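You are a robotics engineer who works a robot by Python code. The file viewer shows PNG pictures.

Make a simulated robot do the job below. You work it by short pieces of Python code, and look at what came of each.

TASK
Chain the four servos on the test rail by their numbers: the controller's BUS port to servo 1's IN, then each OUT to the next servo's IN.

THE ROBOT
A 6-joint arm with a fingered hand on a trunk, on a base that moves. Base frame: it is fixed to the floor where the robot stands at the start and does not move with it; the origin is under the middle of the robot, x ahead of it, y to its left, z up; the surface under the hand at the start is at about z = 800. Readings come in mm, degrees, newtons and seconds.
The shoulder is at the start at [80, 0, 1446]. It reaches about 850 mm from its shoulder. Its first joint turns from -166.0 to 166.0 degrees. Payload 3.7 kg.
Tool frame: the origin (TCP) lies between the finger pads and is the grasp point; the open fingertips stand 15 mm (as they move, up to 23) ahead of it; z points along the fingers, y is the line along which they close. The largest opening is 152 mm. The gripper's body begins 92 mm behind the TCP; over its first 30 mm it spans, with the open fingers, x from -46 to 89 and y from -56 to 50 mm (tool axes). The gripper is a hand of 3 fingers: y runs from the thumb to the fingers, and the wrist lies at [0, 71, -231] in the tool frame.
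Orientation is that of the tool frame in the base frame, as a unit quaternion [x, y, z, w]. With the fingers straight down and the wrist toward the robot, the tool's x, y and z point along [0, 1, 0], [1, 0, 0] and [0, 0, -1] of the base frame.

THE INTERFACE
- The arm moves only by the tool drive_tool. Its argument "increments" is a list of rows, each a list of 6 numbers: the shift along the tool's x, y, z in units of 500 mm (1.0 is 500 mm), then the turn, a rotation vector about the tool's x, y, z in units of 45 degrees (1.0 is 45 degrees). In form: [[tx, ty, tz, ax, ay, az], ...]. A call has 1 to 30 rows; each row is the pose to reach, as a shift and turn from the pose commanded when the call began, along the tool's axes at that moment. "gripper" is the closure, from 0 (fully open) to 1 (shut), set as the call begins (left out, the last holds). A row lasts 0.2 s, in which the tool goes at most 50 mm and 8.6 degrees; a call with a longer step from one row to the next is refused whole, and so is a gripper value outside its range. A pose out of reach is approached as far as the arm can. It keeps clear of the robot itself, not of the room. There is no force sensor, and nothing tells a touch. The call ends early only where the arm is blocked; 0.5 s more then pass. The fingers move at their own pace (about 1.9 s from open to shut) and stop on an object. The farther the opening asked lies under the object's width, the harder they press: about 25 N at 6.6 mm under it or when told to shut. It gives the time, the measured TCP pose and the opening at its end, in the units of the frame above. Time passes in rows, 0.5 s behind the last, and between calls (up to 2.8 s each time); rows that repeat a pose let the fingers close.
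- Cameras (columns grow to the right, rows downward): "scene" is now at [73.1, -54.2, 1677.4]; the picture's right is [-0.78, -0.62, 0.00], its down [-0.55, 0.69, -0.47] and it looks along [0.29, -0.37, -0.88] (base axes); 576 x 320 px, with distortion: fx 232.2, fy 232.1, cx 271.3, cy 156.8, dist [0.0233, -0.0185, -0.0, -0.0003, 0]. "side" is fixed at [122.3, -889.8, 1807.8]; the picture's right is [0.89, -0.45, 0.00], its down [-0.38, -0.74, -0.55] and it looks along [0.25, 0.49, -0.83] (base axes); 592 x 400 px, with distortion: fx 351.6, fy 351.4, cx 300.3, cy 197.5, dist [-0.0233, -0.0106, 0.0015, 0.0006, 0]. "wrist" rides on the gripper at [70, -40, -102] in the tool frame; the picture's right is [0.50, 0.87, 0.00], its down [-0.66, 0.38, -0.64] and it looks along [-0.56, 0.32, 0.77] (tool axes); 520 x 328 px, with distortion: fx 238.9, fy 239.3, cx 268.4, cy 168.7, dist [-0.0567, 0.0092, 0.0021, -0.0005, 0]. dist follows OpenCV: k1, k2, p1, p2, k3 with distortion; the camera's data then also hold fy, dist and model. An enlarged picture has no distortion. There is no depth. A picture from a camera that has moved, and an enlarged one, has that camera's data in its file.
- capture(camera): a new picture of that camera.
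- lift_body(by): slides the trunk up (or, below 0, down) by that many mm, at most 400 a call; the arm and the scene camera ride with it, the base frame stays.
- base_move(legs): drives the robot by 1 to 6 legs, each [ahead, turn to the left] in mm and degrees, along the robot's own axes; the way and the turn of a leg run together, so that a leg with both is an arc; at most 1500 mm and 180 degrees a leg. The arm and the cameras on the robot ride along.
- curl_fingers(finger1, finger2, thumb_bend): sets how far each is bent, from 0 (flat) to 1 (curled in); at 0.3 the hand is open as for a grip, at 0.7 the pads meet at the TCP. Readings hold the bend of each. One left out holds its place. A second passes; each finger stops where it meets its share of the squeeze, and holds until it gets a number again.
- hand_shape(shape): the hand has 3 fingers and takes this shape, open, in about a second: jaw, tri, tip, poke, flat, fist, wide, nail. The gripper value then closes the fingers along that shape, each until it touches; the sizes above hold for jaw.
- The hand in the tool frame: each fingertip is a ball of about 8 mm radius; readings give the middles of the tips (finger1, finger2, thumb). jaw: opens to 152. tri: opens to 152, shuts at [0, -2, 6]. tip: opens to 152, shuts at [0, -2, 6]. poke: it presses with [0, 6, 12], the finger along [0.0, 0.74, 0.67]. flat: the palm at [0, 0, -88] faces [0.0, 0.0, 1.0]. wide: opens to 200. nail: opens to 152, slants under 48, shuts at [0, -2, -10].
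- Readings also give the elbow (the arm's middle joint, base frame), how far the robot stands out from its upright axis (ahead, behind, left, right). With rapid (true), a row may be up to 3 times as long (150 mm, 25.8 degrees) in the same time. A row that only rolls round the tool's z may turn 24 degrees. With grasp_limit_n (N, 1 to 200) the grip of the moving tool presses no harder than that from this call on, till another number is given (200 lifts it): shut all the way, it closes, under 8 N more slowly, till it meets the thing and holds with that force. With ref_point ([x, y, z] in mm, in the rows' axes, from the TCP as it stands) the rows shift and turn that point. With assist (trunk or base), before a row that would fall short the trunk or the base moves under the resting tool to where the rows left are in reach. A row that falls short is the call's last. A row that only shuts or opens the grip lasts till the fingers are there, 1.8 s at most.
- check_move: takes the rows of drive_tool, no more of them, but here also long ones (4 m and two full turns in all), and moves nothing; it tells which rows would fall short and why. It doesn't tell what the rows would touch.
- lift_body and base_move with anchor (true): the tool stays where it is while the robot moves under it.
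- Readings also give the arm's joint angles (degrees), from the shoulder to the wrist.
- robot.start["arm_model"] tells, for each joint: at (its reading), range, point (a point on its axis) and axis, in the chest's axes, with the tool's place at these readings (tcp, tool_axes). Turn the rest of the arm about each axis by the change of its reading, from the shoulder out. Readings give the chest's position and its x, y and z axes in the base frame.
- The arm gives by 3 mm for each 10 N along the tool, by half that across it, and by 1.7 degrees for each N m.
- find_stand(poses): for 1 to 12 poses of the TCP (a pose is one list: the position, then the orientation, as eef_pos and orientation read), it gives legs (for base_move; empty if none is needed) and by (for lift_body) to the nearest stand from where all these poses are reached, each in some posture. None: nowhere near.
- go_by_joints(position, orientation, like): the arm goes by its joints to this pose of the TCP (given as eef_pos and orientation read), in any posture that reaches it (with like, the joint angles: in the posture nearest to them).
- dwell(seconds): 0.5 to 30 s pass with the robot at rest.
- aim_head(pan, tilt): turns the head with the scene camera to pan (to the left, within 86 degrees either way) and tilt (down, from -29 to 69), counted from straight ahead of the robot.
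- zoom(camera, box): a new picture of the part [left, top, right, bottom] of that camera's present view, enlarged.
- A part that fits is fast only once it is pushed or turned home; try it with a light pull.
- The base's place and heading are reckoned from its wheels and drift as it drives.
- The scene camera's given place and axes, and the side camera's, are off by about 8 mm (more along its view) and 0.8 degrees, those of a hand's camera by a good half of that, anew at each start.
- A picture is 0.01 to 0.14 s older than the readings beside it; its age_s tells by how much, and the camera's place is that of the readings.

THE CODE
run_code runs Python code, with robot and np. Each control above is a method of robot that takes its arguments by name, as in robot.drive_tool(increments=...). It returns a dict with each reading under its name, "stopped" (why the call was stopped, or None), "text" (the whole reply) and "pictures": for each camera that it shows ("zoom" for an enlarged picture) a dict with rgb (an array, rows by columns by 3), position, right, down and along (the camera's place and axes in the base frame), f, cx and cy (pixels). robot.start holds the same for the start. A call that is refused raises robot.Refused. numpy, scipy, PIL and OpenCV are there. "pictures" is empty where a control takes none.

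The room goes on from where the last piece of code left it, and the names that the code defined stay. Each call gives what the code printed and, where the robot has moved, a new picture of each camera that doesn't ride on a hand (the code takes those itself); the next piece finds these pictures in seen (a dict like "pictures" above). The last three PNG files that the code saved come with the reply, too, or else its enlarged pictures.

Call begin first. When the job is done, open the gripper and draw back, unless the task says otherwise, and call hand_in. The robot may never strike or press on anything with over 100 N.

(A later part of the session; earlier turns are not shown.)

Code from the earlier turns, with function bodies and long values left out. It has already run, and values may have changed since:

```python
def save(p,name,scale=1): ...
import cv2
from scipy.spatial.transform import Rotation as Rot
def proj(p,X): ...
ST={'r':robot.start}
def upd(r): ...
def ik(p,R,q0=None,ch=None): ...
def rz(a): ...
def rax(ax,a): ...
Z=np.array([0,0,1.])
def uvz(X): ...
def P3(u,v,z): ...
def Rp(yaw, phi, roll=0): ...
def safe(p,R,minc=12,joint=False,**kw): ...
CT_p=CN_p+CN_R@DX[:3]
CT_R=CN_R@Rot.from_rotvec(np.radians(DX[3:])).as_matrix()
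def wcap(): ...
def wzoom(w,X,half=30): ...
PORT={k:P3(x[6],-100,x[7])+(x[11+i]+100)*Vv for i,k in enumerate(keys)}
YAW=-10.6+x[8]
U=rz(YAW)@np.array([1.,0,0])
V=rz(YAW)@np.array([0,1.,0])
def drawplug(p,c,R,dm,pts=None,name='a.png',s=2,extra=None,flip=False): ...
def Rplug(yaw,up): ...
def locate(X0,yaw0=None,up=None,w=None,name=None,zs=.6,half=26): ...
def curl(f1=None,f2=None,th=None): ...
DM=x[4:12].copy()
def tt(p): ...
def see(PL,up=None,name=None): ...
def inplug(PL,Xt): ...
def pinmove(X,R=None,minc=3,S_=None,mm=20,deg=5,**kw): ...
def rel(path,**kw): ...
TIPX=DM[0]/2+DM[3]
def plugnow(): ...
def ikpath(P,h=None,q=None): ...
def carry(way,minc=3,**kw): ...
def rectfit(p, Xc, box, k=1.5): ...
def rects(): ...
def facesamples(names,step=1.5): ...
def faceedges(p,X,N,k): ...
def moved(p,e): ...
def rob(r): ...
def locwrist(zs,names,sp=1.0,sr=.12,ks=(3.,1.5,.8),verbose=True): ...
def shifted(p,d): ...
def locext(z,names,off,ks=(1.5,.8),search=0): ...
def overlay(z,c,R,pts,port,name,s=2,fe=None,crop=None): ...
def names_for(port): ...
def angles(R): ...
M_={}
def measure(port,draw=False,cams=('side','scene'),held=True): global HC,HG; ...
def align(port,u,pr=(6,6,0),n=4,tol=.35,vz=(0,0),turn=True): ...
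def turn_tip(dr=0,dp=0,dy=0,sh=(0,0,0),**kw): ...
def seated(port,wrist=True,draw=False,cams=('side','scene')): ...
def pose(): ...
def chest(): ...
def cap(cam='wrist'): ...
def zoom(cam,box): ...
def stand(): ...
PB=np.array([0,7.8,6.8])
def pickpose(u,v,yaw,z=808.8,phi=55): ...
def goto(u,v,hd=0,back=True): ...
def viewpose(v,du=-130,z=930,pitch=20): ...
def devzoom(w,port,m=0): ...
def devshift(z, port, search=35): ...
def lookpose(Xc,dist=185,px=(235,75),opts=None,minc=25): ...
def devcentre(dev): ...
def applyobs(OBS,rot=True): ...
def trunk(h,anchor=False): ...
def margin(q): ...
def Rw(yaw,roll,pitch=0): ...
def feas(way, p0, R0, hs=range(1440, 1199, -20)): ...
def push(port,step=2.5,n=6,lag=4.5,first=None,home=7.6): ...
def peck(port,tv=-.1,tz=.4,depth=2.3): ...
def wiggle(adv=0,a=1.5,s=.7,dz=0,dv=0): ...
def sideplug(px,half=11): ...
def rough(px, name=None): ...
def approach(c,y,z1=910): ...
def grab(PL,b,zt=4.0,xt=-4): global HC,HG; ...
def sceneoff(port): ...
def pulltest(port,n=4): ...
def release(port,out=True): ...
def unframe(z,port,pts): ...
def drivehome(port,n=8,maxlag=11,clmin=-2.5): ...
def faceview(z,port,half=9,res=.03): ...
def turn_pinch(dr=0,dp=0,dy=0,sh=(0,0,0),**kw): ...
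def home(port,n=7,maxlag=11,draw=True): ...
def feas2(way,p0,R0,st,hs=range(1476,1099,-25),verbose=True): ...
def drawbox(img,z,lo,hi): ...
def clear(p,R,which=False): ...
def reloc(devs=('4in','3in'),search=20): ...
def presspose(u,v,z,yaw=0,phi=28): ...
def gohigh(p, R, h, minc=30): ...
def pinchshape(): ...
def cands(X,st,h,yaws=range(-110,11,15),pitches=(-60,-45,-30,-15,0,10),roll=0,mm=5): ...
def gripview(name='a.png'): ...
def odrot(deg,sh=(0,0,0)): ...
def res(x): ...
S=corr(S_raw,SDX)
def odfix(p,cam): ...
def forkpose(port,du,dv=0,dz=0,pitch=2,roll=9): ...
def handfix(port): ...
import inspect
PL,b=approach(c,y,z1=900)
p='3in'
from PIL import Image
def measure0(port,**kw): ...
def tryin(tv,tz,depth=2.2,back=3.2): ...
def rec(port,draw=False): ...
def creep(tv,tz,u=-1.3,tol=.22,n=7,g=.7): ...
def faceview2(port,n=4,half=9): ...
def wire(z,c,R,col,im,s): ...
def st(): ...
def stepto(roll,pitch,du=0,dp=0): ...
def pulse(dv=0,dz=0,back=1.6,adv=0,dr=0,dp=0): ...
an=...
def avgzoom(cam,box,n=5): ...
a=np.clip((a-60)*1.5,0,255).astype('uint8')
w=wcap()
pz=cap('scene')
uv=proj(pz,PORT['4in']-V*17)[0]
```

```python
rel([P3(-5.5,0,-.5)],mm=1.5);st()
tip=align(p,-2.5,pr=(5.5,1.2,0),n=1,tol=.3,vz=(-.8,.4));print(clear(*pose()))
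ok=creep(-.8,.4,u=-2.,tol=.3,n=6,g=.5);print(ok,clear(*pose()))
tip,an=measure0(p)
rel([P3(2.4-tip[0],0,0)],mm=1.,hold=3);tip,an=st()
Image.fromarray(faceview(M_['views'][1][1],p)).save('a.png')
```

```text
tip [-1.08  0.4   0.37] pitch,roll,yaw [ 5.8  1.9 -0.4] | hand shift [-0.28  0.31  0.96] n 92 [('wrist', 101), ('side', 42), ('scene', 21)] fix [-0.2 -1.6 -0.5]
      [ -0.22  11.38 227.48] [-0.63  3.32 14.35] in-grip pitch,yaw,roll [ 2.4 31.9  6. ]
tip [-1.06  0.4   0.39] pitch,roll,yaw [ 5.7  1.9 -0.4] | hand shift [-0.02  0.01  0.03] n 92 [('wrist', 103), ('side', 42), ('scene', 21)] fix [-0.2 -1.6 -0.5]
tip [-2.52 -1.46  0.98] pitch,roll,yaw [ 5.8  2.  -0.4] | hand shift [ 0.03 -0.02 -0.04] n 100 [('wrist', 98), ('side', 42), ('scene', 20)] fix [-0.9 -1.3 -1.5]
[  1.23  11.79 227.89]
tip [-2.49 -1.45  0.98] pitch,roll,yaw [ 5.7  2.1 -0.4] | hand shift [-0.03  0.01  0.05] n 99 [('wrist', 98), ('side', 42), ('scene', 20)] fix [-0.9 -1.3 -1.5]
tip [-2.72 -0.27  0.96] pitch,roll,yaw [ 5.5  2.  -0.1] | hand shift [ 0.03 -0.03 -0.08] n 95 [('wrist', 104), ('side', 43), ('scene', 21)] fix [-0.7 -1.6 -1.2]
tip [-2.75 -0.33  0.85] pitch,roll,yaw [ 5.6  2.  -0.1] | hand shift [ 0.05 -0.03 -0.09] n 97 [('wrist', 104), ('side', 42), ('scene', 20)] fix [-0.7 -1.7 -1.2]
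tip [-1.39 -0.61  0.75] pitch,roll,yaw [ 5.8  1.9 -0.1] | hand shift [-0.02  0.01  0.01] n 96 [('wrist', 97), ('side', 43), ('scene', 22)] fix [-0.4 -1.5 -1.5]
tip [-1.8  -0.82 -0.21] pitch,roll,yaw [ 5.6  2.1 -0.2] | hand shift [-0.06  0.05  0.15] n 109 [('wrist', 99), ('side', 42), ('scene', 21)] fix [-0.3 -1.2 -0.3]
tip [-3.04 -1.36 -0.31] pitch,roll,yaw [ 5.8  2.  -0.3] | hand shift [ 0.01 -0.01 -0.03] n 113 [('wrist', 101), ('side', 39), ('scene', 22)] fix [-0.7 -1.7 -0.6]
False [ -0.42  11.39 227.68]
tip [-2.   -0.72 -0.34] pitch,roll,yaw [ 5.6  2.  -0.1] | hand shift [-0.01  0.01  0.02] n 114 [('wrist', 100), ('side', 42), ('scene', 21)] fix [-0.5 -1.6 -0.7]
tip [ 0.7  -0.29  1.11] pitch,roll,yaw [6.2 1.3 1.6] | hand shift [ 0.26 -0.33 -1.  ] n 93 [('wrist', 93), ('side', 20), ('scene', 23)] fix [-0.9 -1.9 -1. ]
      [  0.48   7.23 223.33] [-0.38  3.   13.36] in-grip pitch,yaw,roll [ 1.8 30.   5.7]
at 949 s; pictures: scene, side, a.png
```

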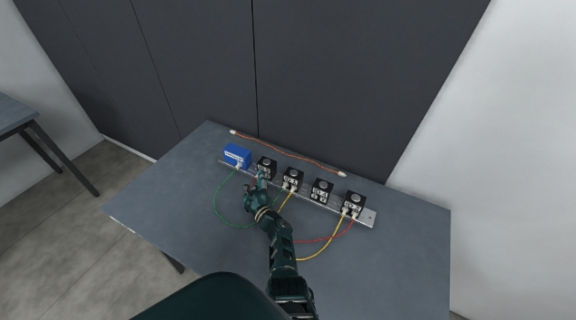

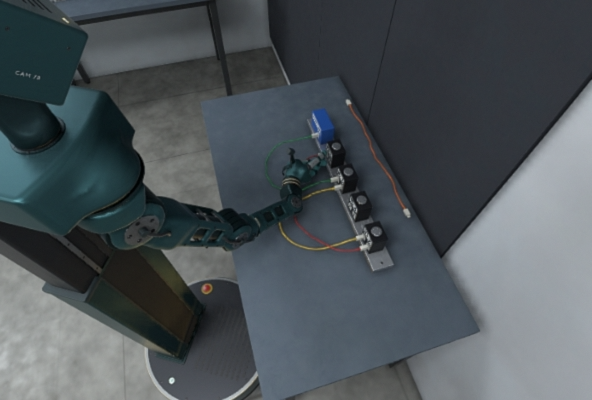

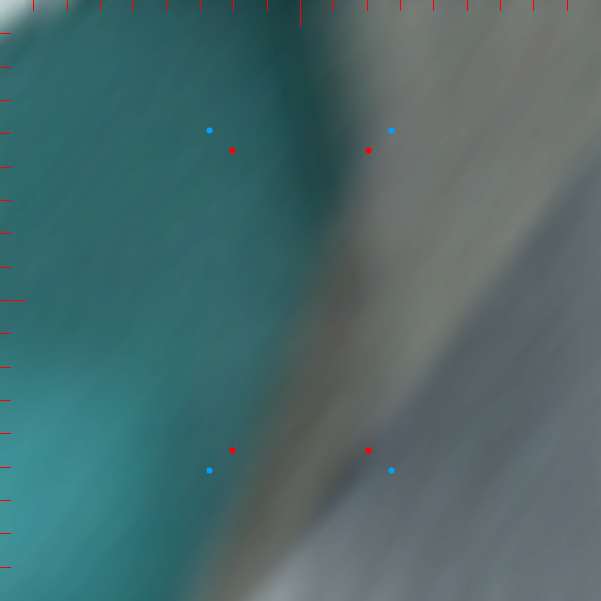

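```python
turn_pinch(0,1.2,0,sh=(.3,.5,-1.5),hold=3);tip,an=st()
turn_pinch(0,1.,0,sh=(.3,np.clip(an[2]*.3,-.8,.8),-np.clip((an[0]-2.5)*.35,0,1.2)),hold=3);tip,an=st()
```

```text
tip [ 0.75 -0.15  0.58] pitch,roll,yaw [4.7 0.8 1.4] | hand shift [-0.12 -0.    0.09] n 98 [('wrist', 98), ('side', 22), ('scene', 22)] fix [-0.8 -2.  -0.5]
      [  0.6    7.79 223.89] [-0.5   3.   13.45] in-grip pitch,yaw,roll [ 4.3 30.1  5.3]
tip [ 1.08 -0.11  0.31] pitch,roll,yaw [ 3.3  1.2 -0.5] | hand shift [-0.2  -0.01 -0.  ] n 98 [('wrist', 100), ('side', 20), ('scene', 24)] fix [-0.6 -2.9 -1.5]
      [  1.1    7.19 223.29] [-0.7   2.99 13.44] in-grip pitch,yaw,roll [ 6.7 31.7  5.3]
at 951 s; pictures: scene, side, 3534_zoom.png, 3535_zoom.png, 3537_zoom.png
```

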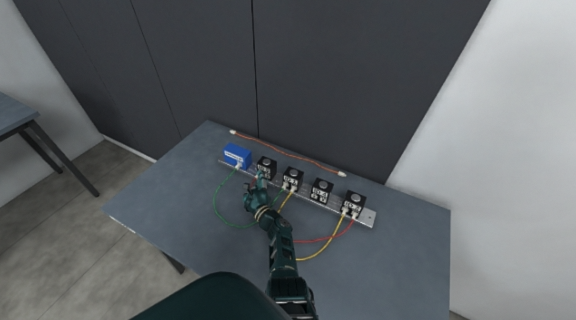

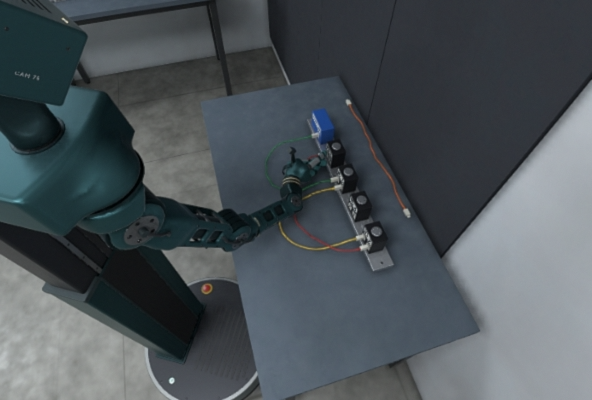

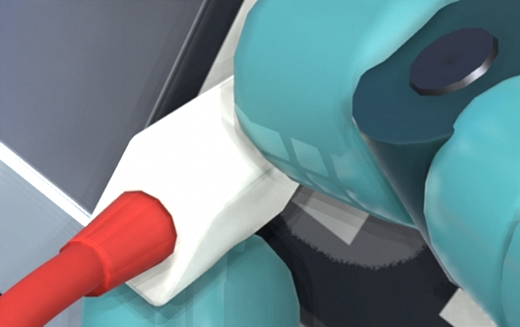

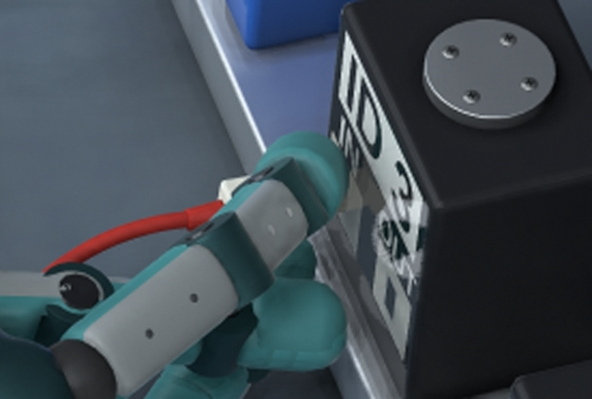

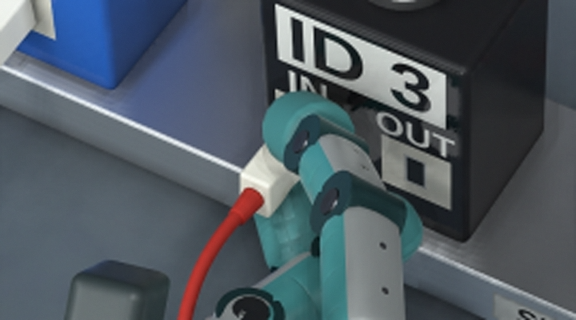

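```python
rel([P3(3,.3,0)],mm=3,hold=1);tip,an=st();print(ST['r']['fingertips'])
if tip[0]<2: rel([P3(3,np.clip(an[2]*.3,-.8,.8)+.3,0)],mm=3,hold=1);tip,an=st();print(ST['r']['fingertips'])
```

```text
tip [ 1.25 -0.25  0.51] pitch,roll,yaw [4.  0.7 1.3] | hand shift [ 0.05 -0.3  -0.8 ] n 93 [('wrist', 99), ('side', 25), ('scene', 24)] fix [-0.7 -1.6 -0.8]
      [  0.55   6.57 222.67] [-0.65  2.7  12.64] in-grip pitch,yaw,roll [ 5.9 30.2  5. ]
[[11.6, 6.6, 10.9], [-14.3, 7.9, 11.1], [0.0, 35.1, -11.0]]
tip [ 1.32 -0.24  0.84] pitch,roll,yaw [2.5 0.9 0.9] | hand shift [-0.44 -2.24 -4.85] n 85 [('wrist', 88), ('side', 28), ('scene', 34)] fix [ 0.1 -1.4 -1.3]
      [ -0.18   0.68 216.78] [-1.09  0.46  7.8 ] in-grip pitch,yaw,roll [ 7.5 30.3  5.3]
[[9.9, 5.7, 10.4], [-12.9, 6.2, 10.5], [0.0, 35.1, -11.0]]
at 953 s; pictures: scene, side, 3549_zoom.png, 3550_zoom.png, 3552_zoom.png
```

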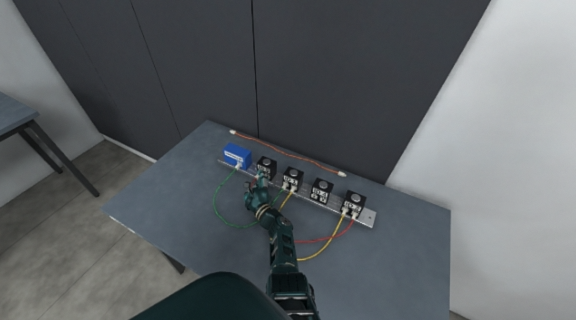

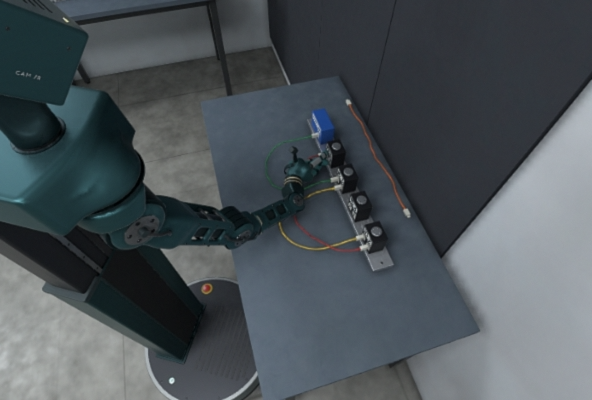

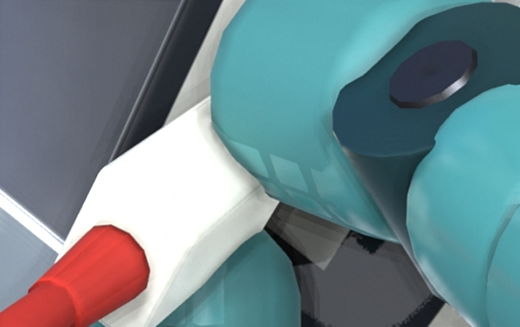

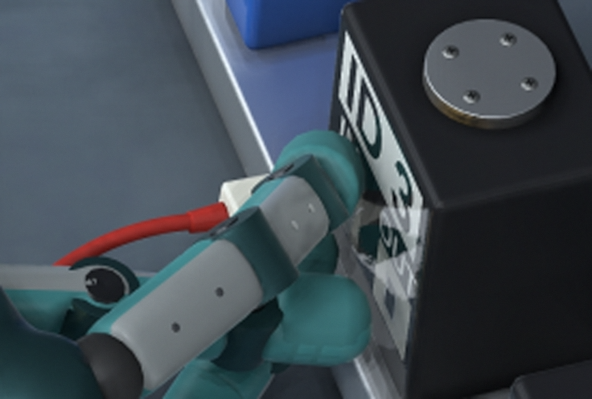

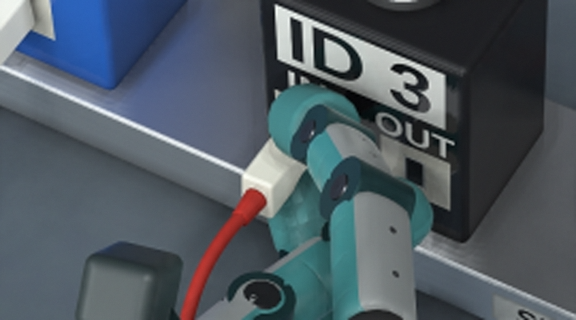

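```python
rel([P3(-6,0,.3),P3(-14,0,3),P3(-30,0,12)],mm=3);print(ST['r']['fingertips'],ST['r']['bend'])
M_['tip']=np.array([-25.,0,10]);tip,an=st()
st0=(17.6,-439.5,-29.6)
c0,R0=plugnow()
way=[(P3(550,-105,865),Rw(0,50,3)),(P3(540,-110,840),Rw(0,5,0)),(P3(540,-110,806),Rw(0,0,0))]
feas2(way,c0,R0,st0);gripview()
```

```text
[[8.7, 5.4, 11.7], [-13.3, 7.8, 11.9], [0.0, 35.1, -11.0]] [0.66, 0.64, 0.77]
tip [-25.45   0.51  12.35] pitch,roll,yaw [2.  2.8 1.2] | hand shift [-0.65  0.26  1.37] n 96 [('wrist', 93), ('side', 27), ('scene', 29)] fix [-0.5 -1.6 -1.3]
      [ 12.31  28.78 244.88] [-1.73  0.72  9.17] in-grip pitch,yaw,roll [ 8.  29.9  7.1]
[ 550. -105.  865.] (1101, 1376, 12) [ 21.1  34.7 250.8] [-68.  17.   0. 100.  26. -67.  60.]
[ 540. -110.  840.] (1126, 1376, 11) [ 34.4  55.1 271.2] [-81.  29.   0.  80. -10. -89.  60.]
[ 540. -110.  806.] (1101, 1351, 11) [  1.5  53.3 279.3] [-82.  31.   0.  75. -13. -90.  60.]
[[8.7, 5.4, 11.7], [-13.3, 7.8, 11.9], [0.0, 35.1, -11.0]]
at 956 s; pictures: scene, side, a.png
```

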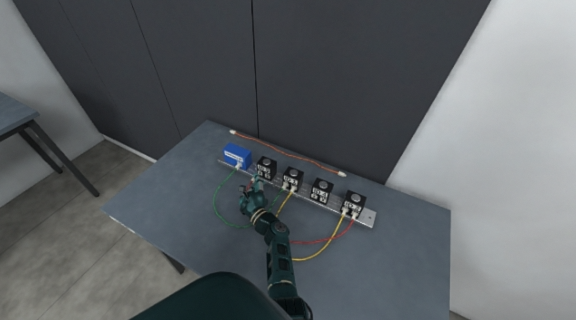

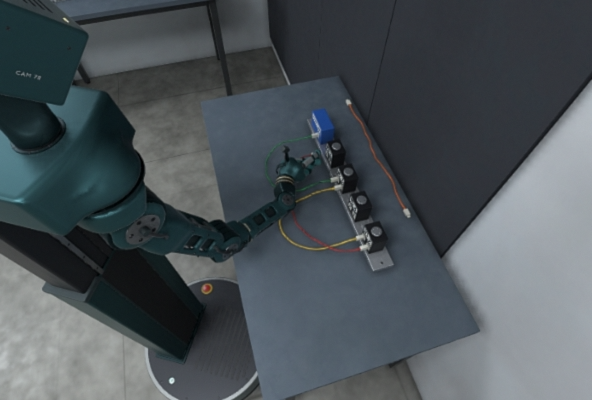

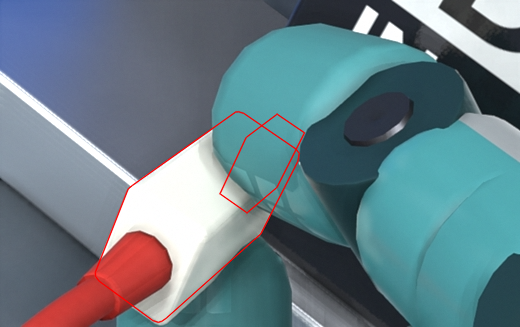

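```python
way=[(P3(555,-105,862),Rw(0,50,3)),(P3(545,-110,835),Rw(0,5,0)),(P3(545,-110,815),Rw(0,-2,0))]
r=carry(way,minc=5);gripview();print(ST['r']['fingertips'],clear(*pose()),uvz(plugnow()[0]))
rel([Z*-7],mm=2);print(clear(*pose()),uvz(plugnow()[0]))
r=curl(.612,.612);r=upd(robot.dwell(seconds=.5));print(r['fingertips'])
rel([Z*8,Z*35-U*5],mm=6)
uvp=proj(S,P3(545,-110,805));print(uvp)
w=wcap();save(w,'b.png')
```

```text
[[8.7, 5.4, 11.7], [-13.9, 8.3, 11.0], [0.0, 35.1, -11.0]]
[[8.7, 5.4, 11.7], [-13.9, 8.3, 11.0], [0.0, 35.1, -11.0]] [  9.88  49.08 275.08] [ 544.22 -108.94  813.91]
[  4.39  50.29 276.29] [ 542.95 -110.41  808.46]
[[22.0, 13.2, 7.5], [-22.3, 12.8, 6.6], [0.0, 35.1, -11.0]]
[307.83 167.66]
at 965 s; pictures: scene, side, a.png, b.png
```

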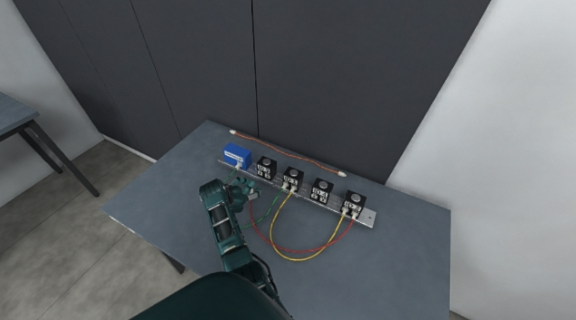

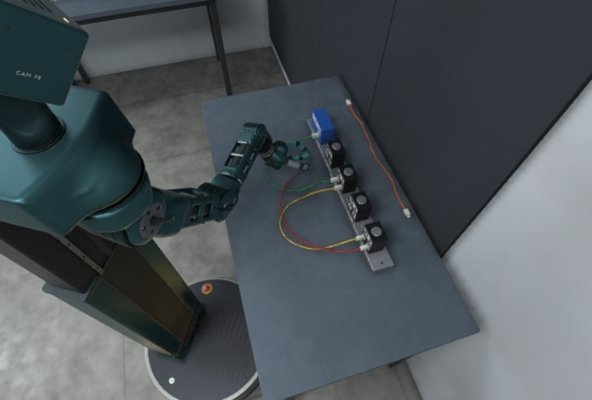

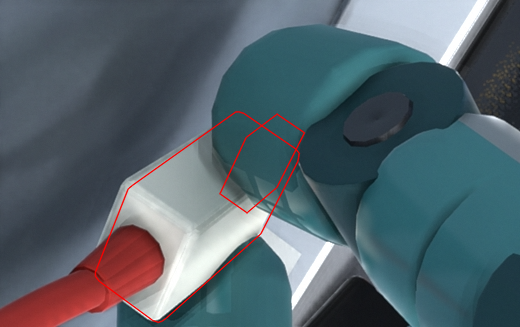

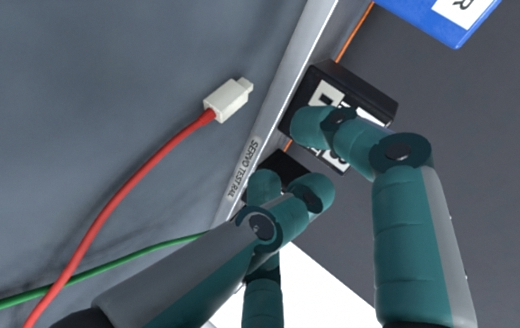

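```python
def enh(z,fn,g=1.,lo=0,hi=255,s=2):
    im=cv2.resize(z['rgb'],None,fx=s,fy=s,interpolation=cv2.INTER_CUBIC).astype(float);Image.fromarray((np.clip((im-lo)/(hi-lo),0,1)**g*255).astype('uint8')).save(fn)
z=zoom('wrist',[195,70,282,125]);enh(z,'a.png',lo=60)
r=rel([Z*30+V*-25-U*10],mm=10);w=wcap();save(w,'c.png');print(proj(w,PORT['3in']))
z=wzoom(w,PORT['3in'],14);enh(z,'b.png',g=.6)
```

```text
[311.2   45.74]
at 967 s; pictures: scene, side, a.png, c.png, b.png
```

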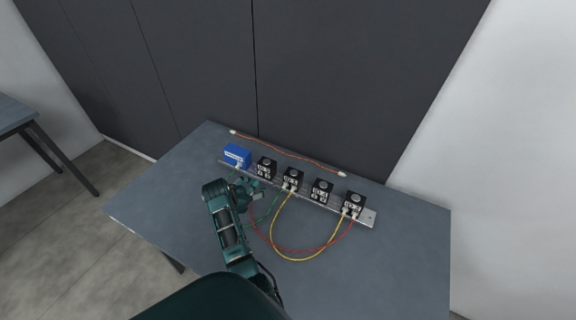

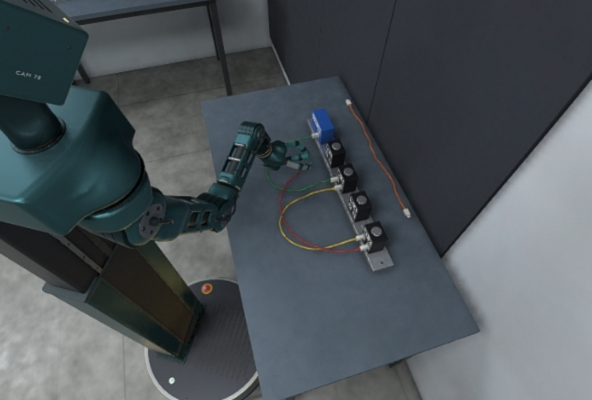

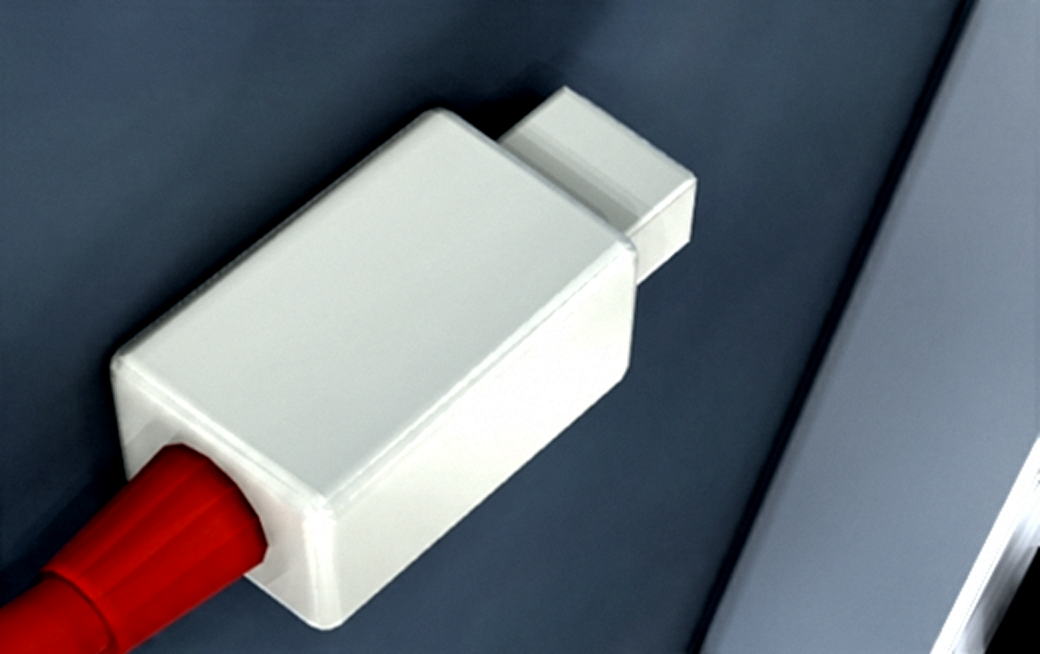

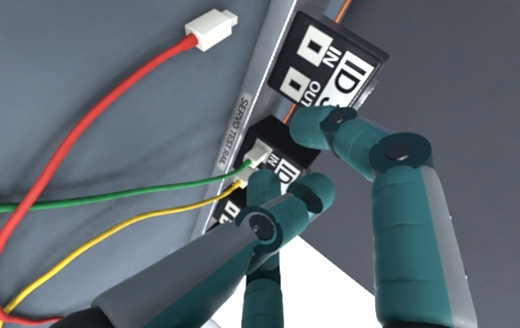

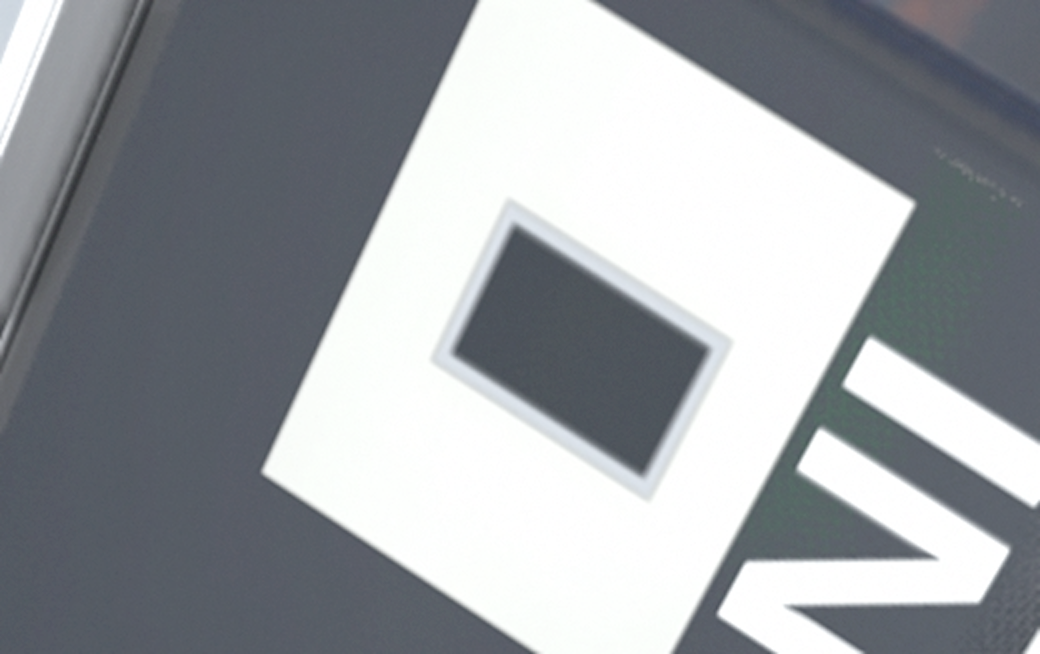

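```python
c,y,up=rough(proj(S,P3(545,-110,805)))
Xn=P3(c[0],c[1],805)+rz(YAW+y)@np.array([16,0,0.])
best=[]
for yw in range(-120,121,20):
  for phi in (0,20,40):
    for px in [(150,110),(200,60),(330,40),(100,200),(250,70)]:
        R=Rp(yw,phi,0);d=np.array([(px[0]-268.4)/238.9,(px[1]-168.7)/239.3,1]);d=CT_R@(d/np.linalg.norm(d));dirw=R@d
        for dist in (150,175):
            pp=Xn-R@CT_p-dirw*dist
            if clear(pp,R).min()<25: continue
            q,e=ik(pp,R)
            if e<.2 and margin(q)>4: best.append((round(float(dirw@U),2),yw,phi,px,dist,np.round(uvz(dirw),2),pp,R,q));break
best.sort(key=lambda b:b[0])
for b_ in best[:12]: print(b_[:6],np.round(b_[8]))
```

```text
rough [636.12 -84.24 804.78] -89.9 flat 0.72
at 967 s; pictures: 3577_zoom.png
```

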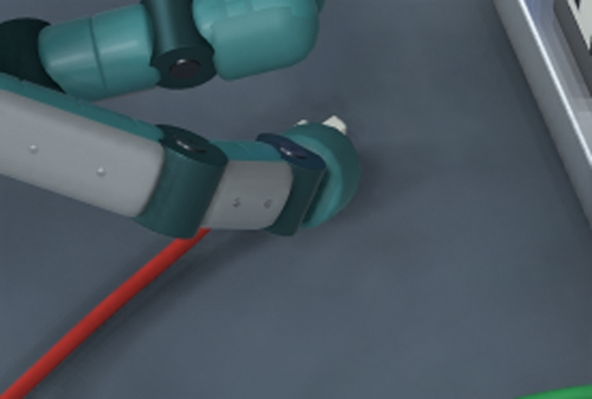

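```python
PL=locate(P3(543,-111,805),YAW+3,False);print(uvz(PL['c']),PL['yaw']-YAW)
Xn=PL['c']+rz(PL['yaw'])@np.array([16,0,0.])
best=[]
for yw in range(-120,121,20):
  for phi in (0,20,40):
    for px in [(150,110),(200,60),(330,40),(100,200),(250,70)]:
        R=Rp(yw,phi,0);d=np.array([(px[0]-268.4)/238.9,(px[1]-168.7)/239.3,1]);d=CT_R@(d/np.linalg.norm(d));dirw=R@d
        for dist in (150,175,210):
            pp=Xn-R@CT_p-dirw*dist
            if clear(pp,R).min()<25: continue
            q,e=ik(pp,R)
            if e<.2 and margin(q)>4: best.append((round(float(dirw@U),2),yw,phi,px,dist,np.round(uvz(dirw),2),pp,R,q));break
best.sort(key=lambda b:b[0])
for b_ in best[:14]: print(b_[:6],np.round(b_[8]))
```

```text
plug [ 541.58 -102.36  808.77] yaw(table) 22.4 flat cost [(np.float64(2.049), False)] 147
[ 541.58 -102.36  808.77] 22.426928507425302
(-0.41, -120, 0, (150, 110), 175, array([-0.41,  0.43, -0.81])) [-60.  36.   0.  69.  20. -70. 149.]
(-0.34, -100, 0, (200, 60), 150, array([-0.34,  0.14, -0.93])) [-61.  40.   0.  62.  30. -75. 131.]
(-0.31, -120, 0, (250, 70), 150, array([-0.31,  0.07, -0.95])) [-68.  40.   0.  63.  15. -65. 156.]
(-0.31, -100, 0, (250, 70), 150, array([-0.31, -0.04, -0.95])) [-64.  42.   0.  57.  29. -72. 132.]
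(-0.28, -80, 0, (250, 70), 210, array([-0.28, -0.15, -0.95])) [-61.  54.   0.  45.  37. -84. 113.]
(-0.27, -120, 0, (200, 60), 150, array([-0.27,  0.25, -0.93])) [-66.  35.   0.  70.  16. -69. 155.]
(-0.2, -120, 0, (330, 40), 150, array([-0.2 , -0.22, -0.95])) [-72.  44.   0.  55.  13. -61. 160.]
(-0.12, -100, 0, (330, 40), 150, array([-0.12, -0.28, -0.95])) [-69.  42.   0.  59.  26. -70. 137.]
(-0.01, -80, 0, (330, 40), 150, array([-0.01, -0.3 , -0.95])) [-66.  43.   0.  56.  36. -81. 116.]
(0.09, -60, 0, (330, 40), 150, array([ 0.09, -0.29, -0.95])) [-63.  47.   0.  48.  40. -92.  96.]
(0.19, -40, 0, (330, 40), 150, array([ 0.19, -0.24, -0.95])) [-61.  57.   0.  26.  38. -97.  72.]
(0.25, -60, 20, (330, 40), 150, array([ 0.25, -0.56, -0.79])) [-73.  52.   0.  39.  19. -86. 103.]
(0.26, 100, 40, (200, 60), 210, array([ 0.26,  0.59, -0.76])) [ -59.   51.    0.   52.    0. -103.  -71.]
(0.29, -20, 20, (250, 70), 210, array([ 0.29, -0.43, -0.86])) [ -71.   64.    0.   26.   18. -100.   63.]
at 967 s; pictures: 3579_zoom.png
```

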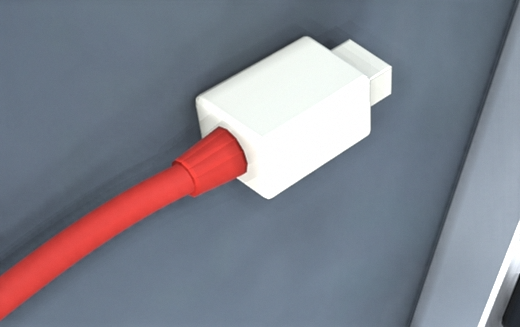

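```python
b_=best[1];r=rel([Z*40],mm=20);r=safe(b_[6]+Z*12,b_[7],minc=25)
w=wcap();save(w,'b.png');z=wzoom(w,P3(556,-110,805),20);enh(z,'a.png',lo=60)
```

```text
at 972 s; pictures: scene, side, b.png, a.png
```

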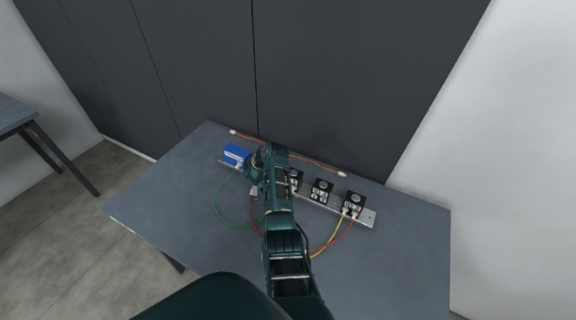

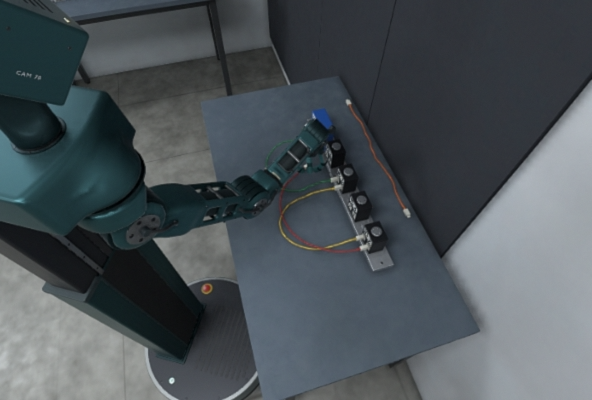

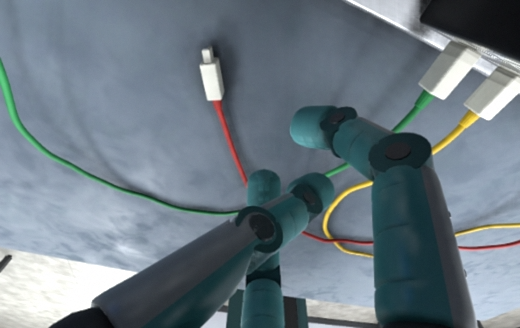

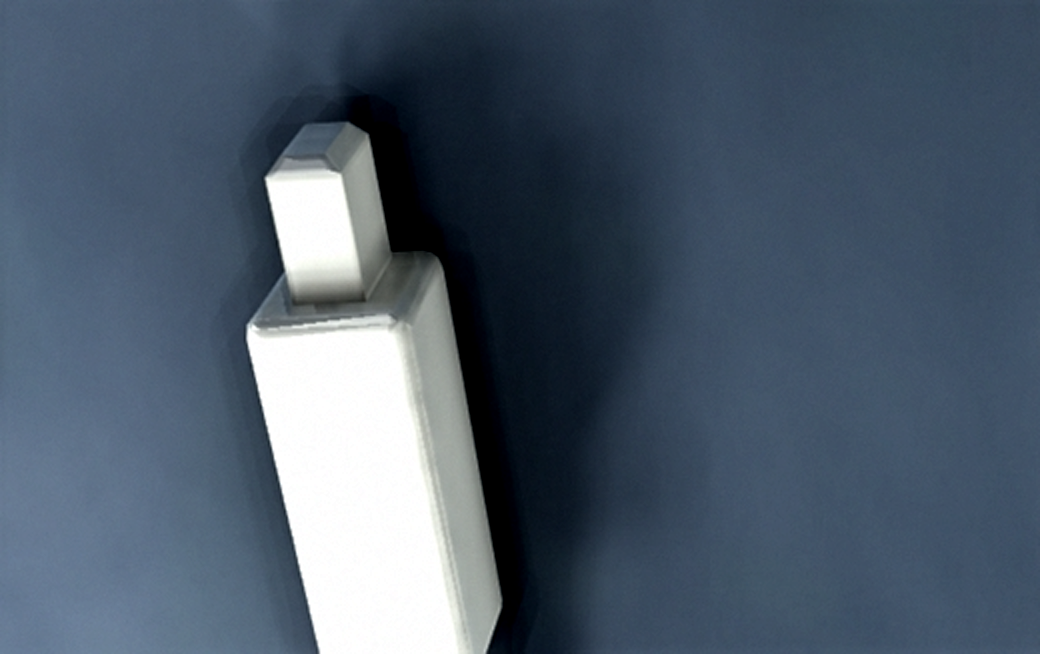

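```python
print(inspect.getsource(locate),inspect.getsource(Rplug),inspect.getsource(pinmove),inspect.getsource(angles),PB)
PL=locate(P3(541,-110,807),YAW+10,True);print(uvz(PL['c']),PL['yaw']-YAW)
PL=see(PL,name='a.png');print(uvz(PL['c']),PL['yaw']-YAW,PL['cost'],np.round(PL['R'],2))
```

```text
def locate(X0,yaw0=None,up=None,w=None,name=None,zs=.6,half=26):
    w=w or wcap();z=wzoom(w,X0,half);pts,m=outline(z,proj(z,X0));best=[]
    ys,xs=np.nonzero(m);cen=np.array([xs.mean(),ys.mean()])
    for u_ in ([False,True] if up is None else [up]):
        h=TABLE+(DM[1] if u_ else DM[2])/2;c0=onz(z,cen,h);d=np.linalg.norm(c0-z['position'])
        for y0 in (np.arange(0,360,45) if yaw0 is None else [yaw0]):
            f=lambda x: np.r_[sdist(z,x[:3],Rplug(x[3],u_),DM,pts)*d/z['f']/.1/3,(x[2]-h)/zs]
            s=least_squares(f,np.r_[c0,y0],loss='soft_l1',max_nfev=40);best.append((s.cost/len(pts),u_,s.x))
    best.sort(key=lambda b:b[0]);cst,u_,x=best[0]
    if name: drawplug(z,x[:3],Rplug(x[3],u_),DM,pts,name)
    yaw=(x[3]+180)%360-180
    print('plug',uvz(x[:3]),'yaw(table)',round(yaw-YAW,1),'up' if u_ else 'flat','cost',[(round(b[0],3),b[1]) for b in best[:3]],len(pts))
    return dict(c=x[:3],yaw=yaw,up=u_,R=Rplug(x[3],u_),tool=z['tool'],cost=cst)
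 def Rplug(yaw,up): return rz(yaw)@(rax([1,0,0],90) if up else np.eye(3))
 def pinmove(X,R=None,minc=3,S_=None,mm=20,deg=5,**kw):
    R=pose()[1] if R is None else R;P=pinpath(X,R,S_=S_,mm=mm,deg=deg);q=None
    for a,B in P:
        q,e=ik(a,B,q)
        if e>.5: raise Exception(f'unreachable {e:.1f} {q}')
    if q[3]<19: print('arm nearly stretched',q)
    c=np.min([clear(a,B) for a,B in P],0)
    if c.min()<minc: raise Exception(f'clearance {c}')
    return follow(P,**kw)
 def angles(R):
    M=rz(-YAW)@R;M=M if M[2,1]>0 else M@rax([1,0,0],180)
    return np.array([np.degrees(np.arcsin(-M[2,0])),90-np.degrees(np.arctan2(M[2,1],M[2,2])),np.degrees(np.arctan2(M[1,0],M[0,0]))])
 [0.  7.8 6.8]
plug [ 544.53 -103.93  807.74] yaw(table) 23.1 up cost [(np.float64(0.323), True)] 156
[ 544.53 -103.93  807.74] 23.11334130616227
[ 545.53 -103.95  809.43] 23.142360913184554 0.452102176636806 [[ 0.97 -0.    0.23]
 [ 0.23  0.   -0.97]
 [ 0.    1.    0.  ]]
at 972 s; pictures: a.png
```

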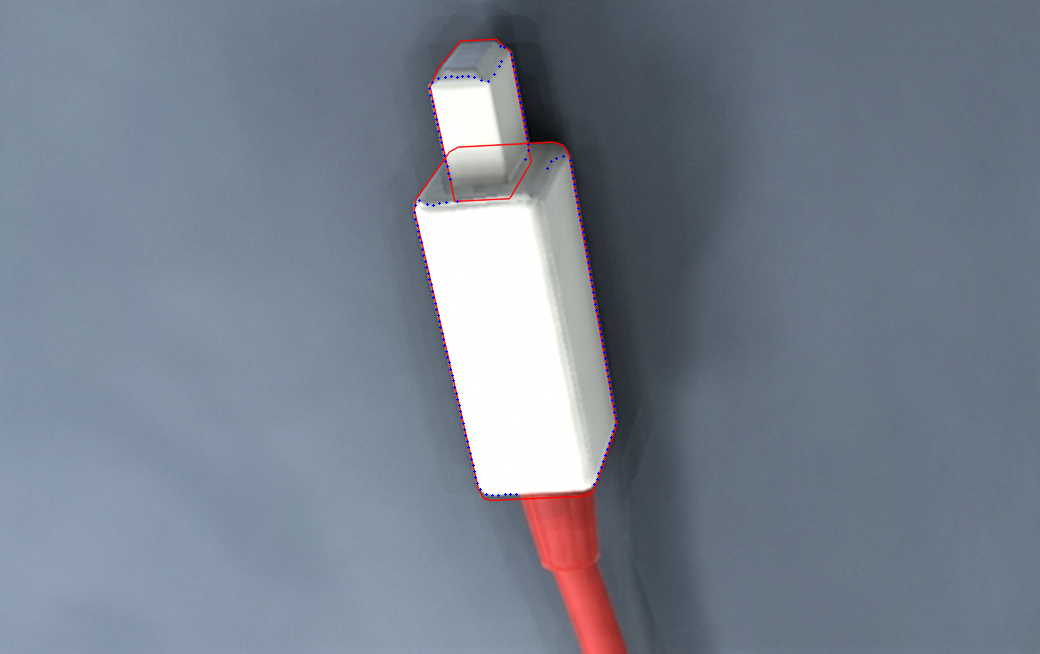

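```python
c=np.array([544.,-104.]);y=23.1
for z_ in (900,845,809): 
    a=pickpose(c[0],c[1],y,z=z_);q,e=ik(*a);print(z_,clear(*a),round(e,2),np.round(q),margin(q))
r=safe(*pickpose(c[0]-15,c[1],y,z=905),minc=25)
r=safe(*pickpose(c[0],c[1],y,z=845),minc=15)
PL=locate(P3(c[0],c[1],807),YAW+y,True);PL=see(PL,name='a.png');print(uvz(PL['c']),PL['yaw']-YAW,PL['cost'])
c2,y2,up2=rough(proj(S,P3(544,-104,807)),name='b.png')
```

```text
900 [ 96.01  54.96 270.61] 0.0 [ -75.   27.    0.   87.   -6. -100.   20.] 14.86353684154615
845 [ 41.01  52.03 270.61] 0.0 [-75.  25.   0.  78.  -6. -89.  22.] 25.662388181965724
809 [  5.01  44.61 270.61] 0.0 [-75.  25.   0.  71.  -6. -82.  22.] 33.30258004585943
plug [ 542.5  -101.7   806.22] yaw(table) 23.7 up cost [(np.float64(0.025), True)] 117
[ 542.65 -101.69  806.14] 23.676218767444503 0.08145786532825086
rough [ 520.36 -108.38  804.78] -19.4 flat 2.15
at 977 s; pictures: scene, side, a.png, b.png
```

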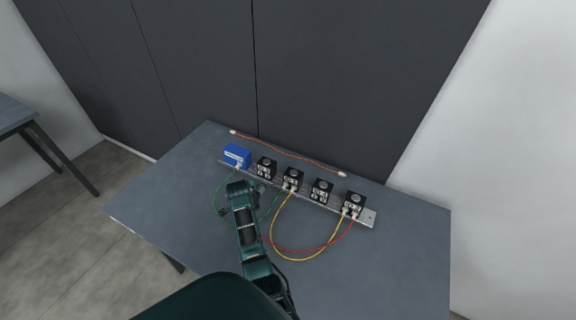

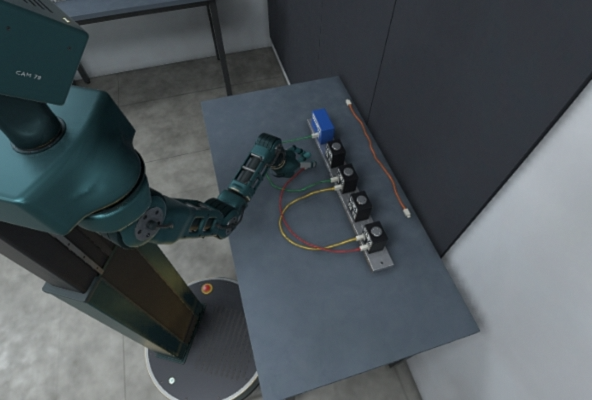

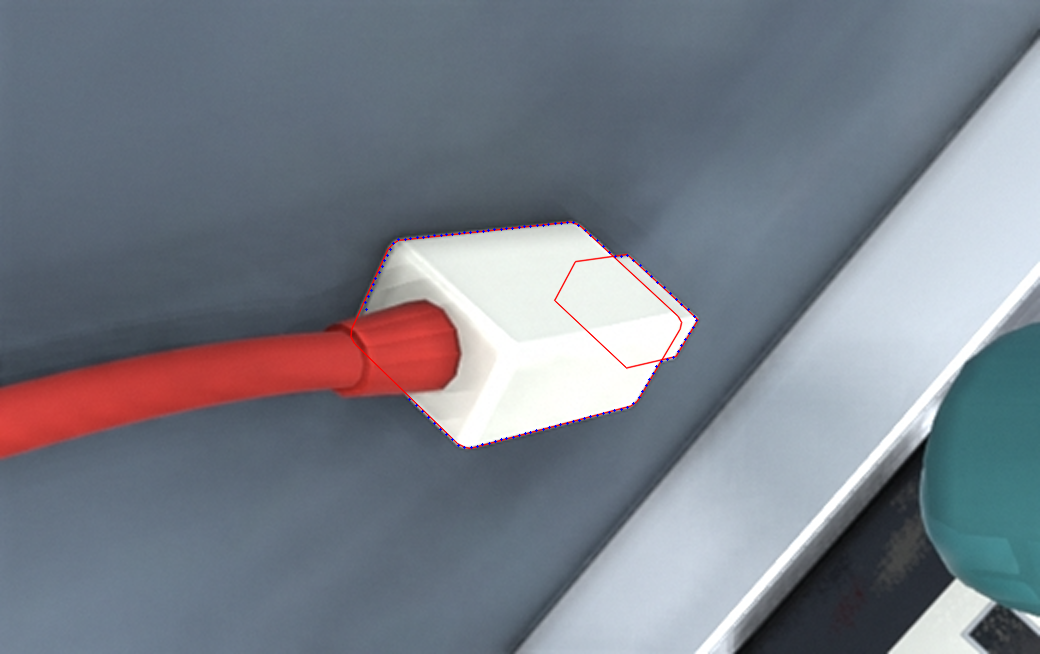

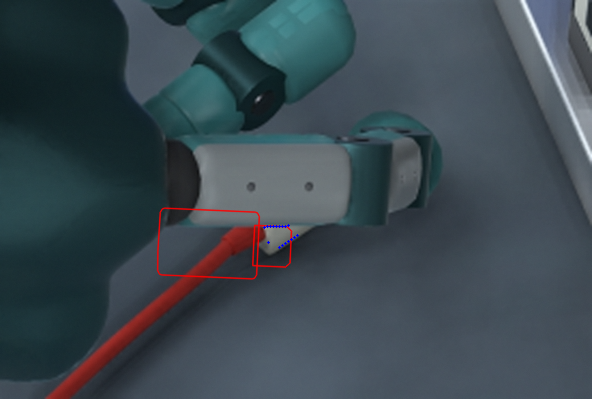

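```python
PL0=dict(PL);R=Rp(PL['yaw']-YAW,55,0);r=pinmove(PL['c']+rz(PL['yaw'])@[-4,0,16],R,S_=PB)
def both():
    q=see(PL0,name='a.png');q0=dict(PL0);q0['tool']=q['tool'];print('fit',inplug(q,PB),round(q['cost'],2),'by first fix',inplug(q0,PB));return q,q0
q,q0=both()
b=inplug(q,PB) if q['cost']<.5 else inplug(q0,PB)
rel([rz(PL['yaw'])@(np.array([-4.3,0,2.2])-b)],mm=3,hold=3);q,q0=both();print(clear(*pose()))
```

```text
fit [-5.16  0.19 16.34] 0.11 by first fix [-4.72  1.11 16.67]
fit [-4.17  1.06  3.64] 0.12 by first fix [-4.3   1.08  3.19]
[  5.26  49.8  275.8 ]
at 980 s; pictures: scene, side, a.png
```

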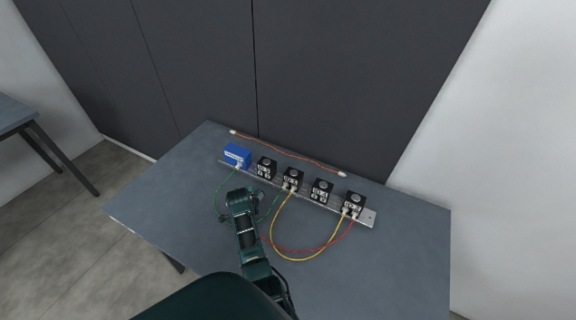

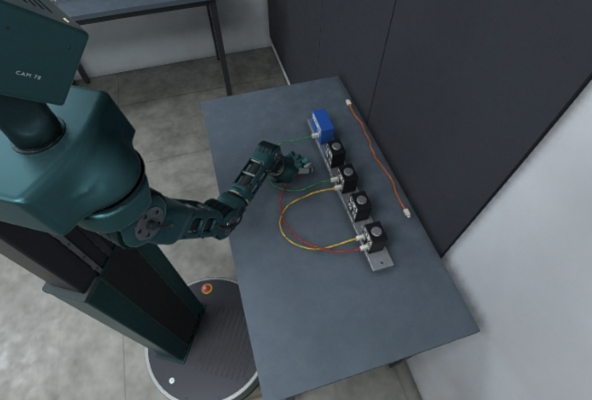

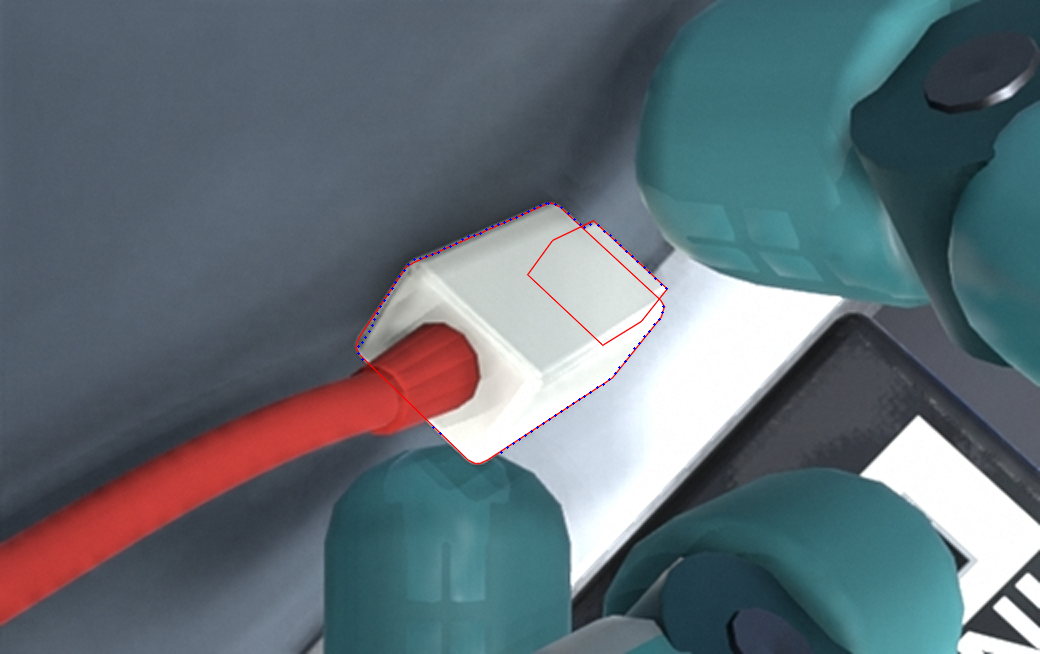

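```python
rel([rz(PL['yaw'])@np.array([-.2,-.9,-1.5])],mm=3,hold=3);q,q0=both();b=inplug(q,PB)
if abs(b[1])>.7 or b[2]>3: rel([rz(PL['yaw'])@np.array([0,-b[1]*.7,min(0,2-b[2])*.7])],mm=3,hold=3);q,q0=both()
r=curl(.7,.7);print(r['fingertips'],r['bend'])
r=rel([Z*6,Z*25],mm=6);print(r['fingertips'],r['bend'])
tp,tR=q['tool'];HG=np.array([[0,0,-1.],[.53,.85,0],[.85,-.53,0]]);HG=Rot.from_matrix(HG).as_matrix()
HC=tR.T@(q['c']-tp);print(HC,np.round(tR.T@q['R'],2));HG=tR.T@q['R']
z=tt(zoom('wrist',[235,120,315,172]));drawplug(z,HC,HG,DM,None,'a.png',2)
```

```text
fit [-5.16 -0.34  2.55] 0.15 by first fix [-4.09 -0.32  2.08]
[[9.8, 5.8, 8.3], [-11.2, 6.0, 9.4], [0.0, 35.1, -11.0]] [0.67, 0.66, 0.77]
[[9.8, 5.8, 8.3], [-11.2, 6.0, 9.4], [0.0, 35.1, -11.0]] [0.67, 0.66, 0.77]
[ 0.39  8.68 12.49] [[ 0.01  0.   -1.  ]
 [ 0.58  0.82  0.01]
 [ 0.82 -0.58  0.01]]
at 984 s; pictures: scene, side, a.png
```

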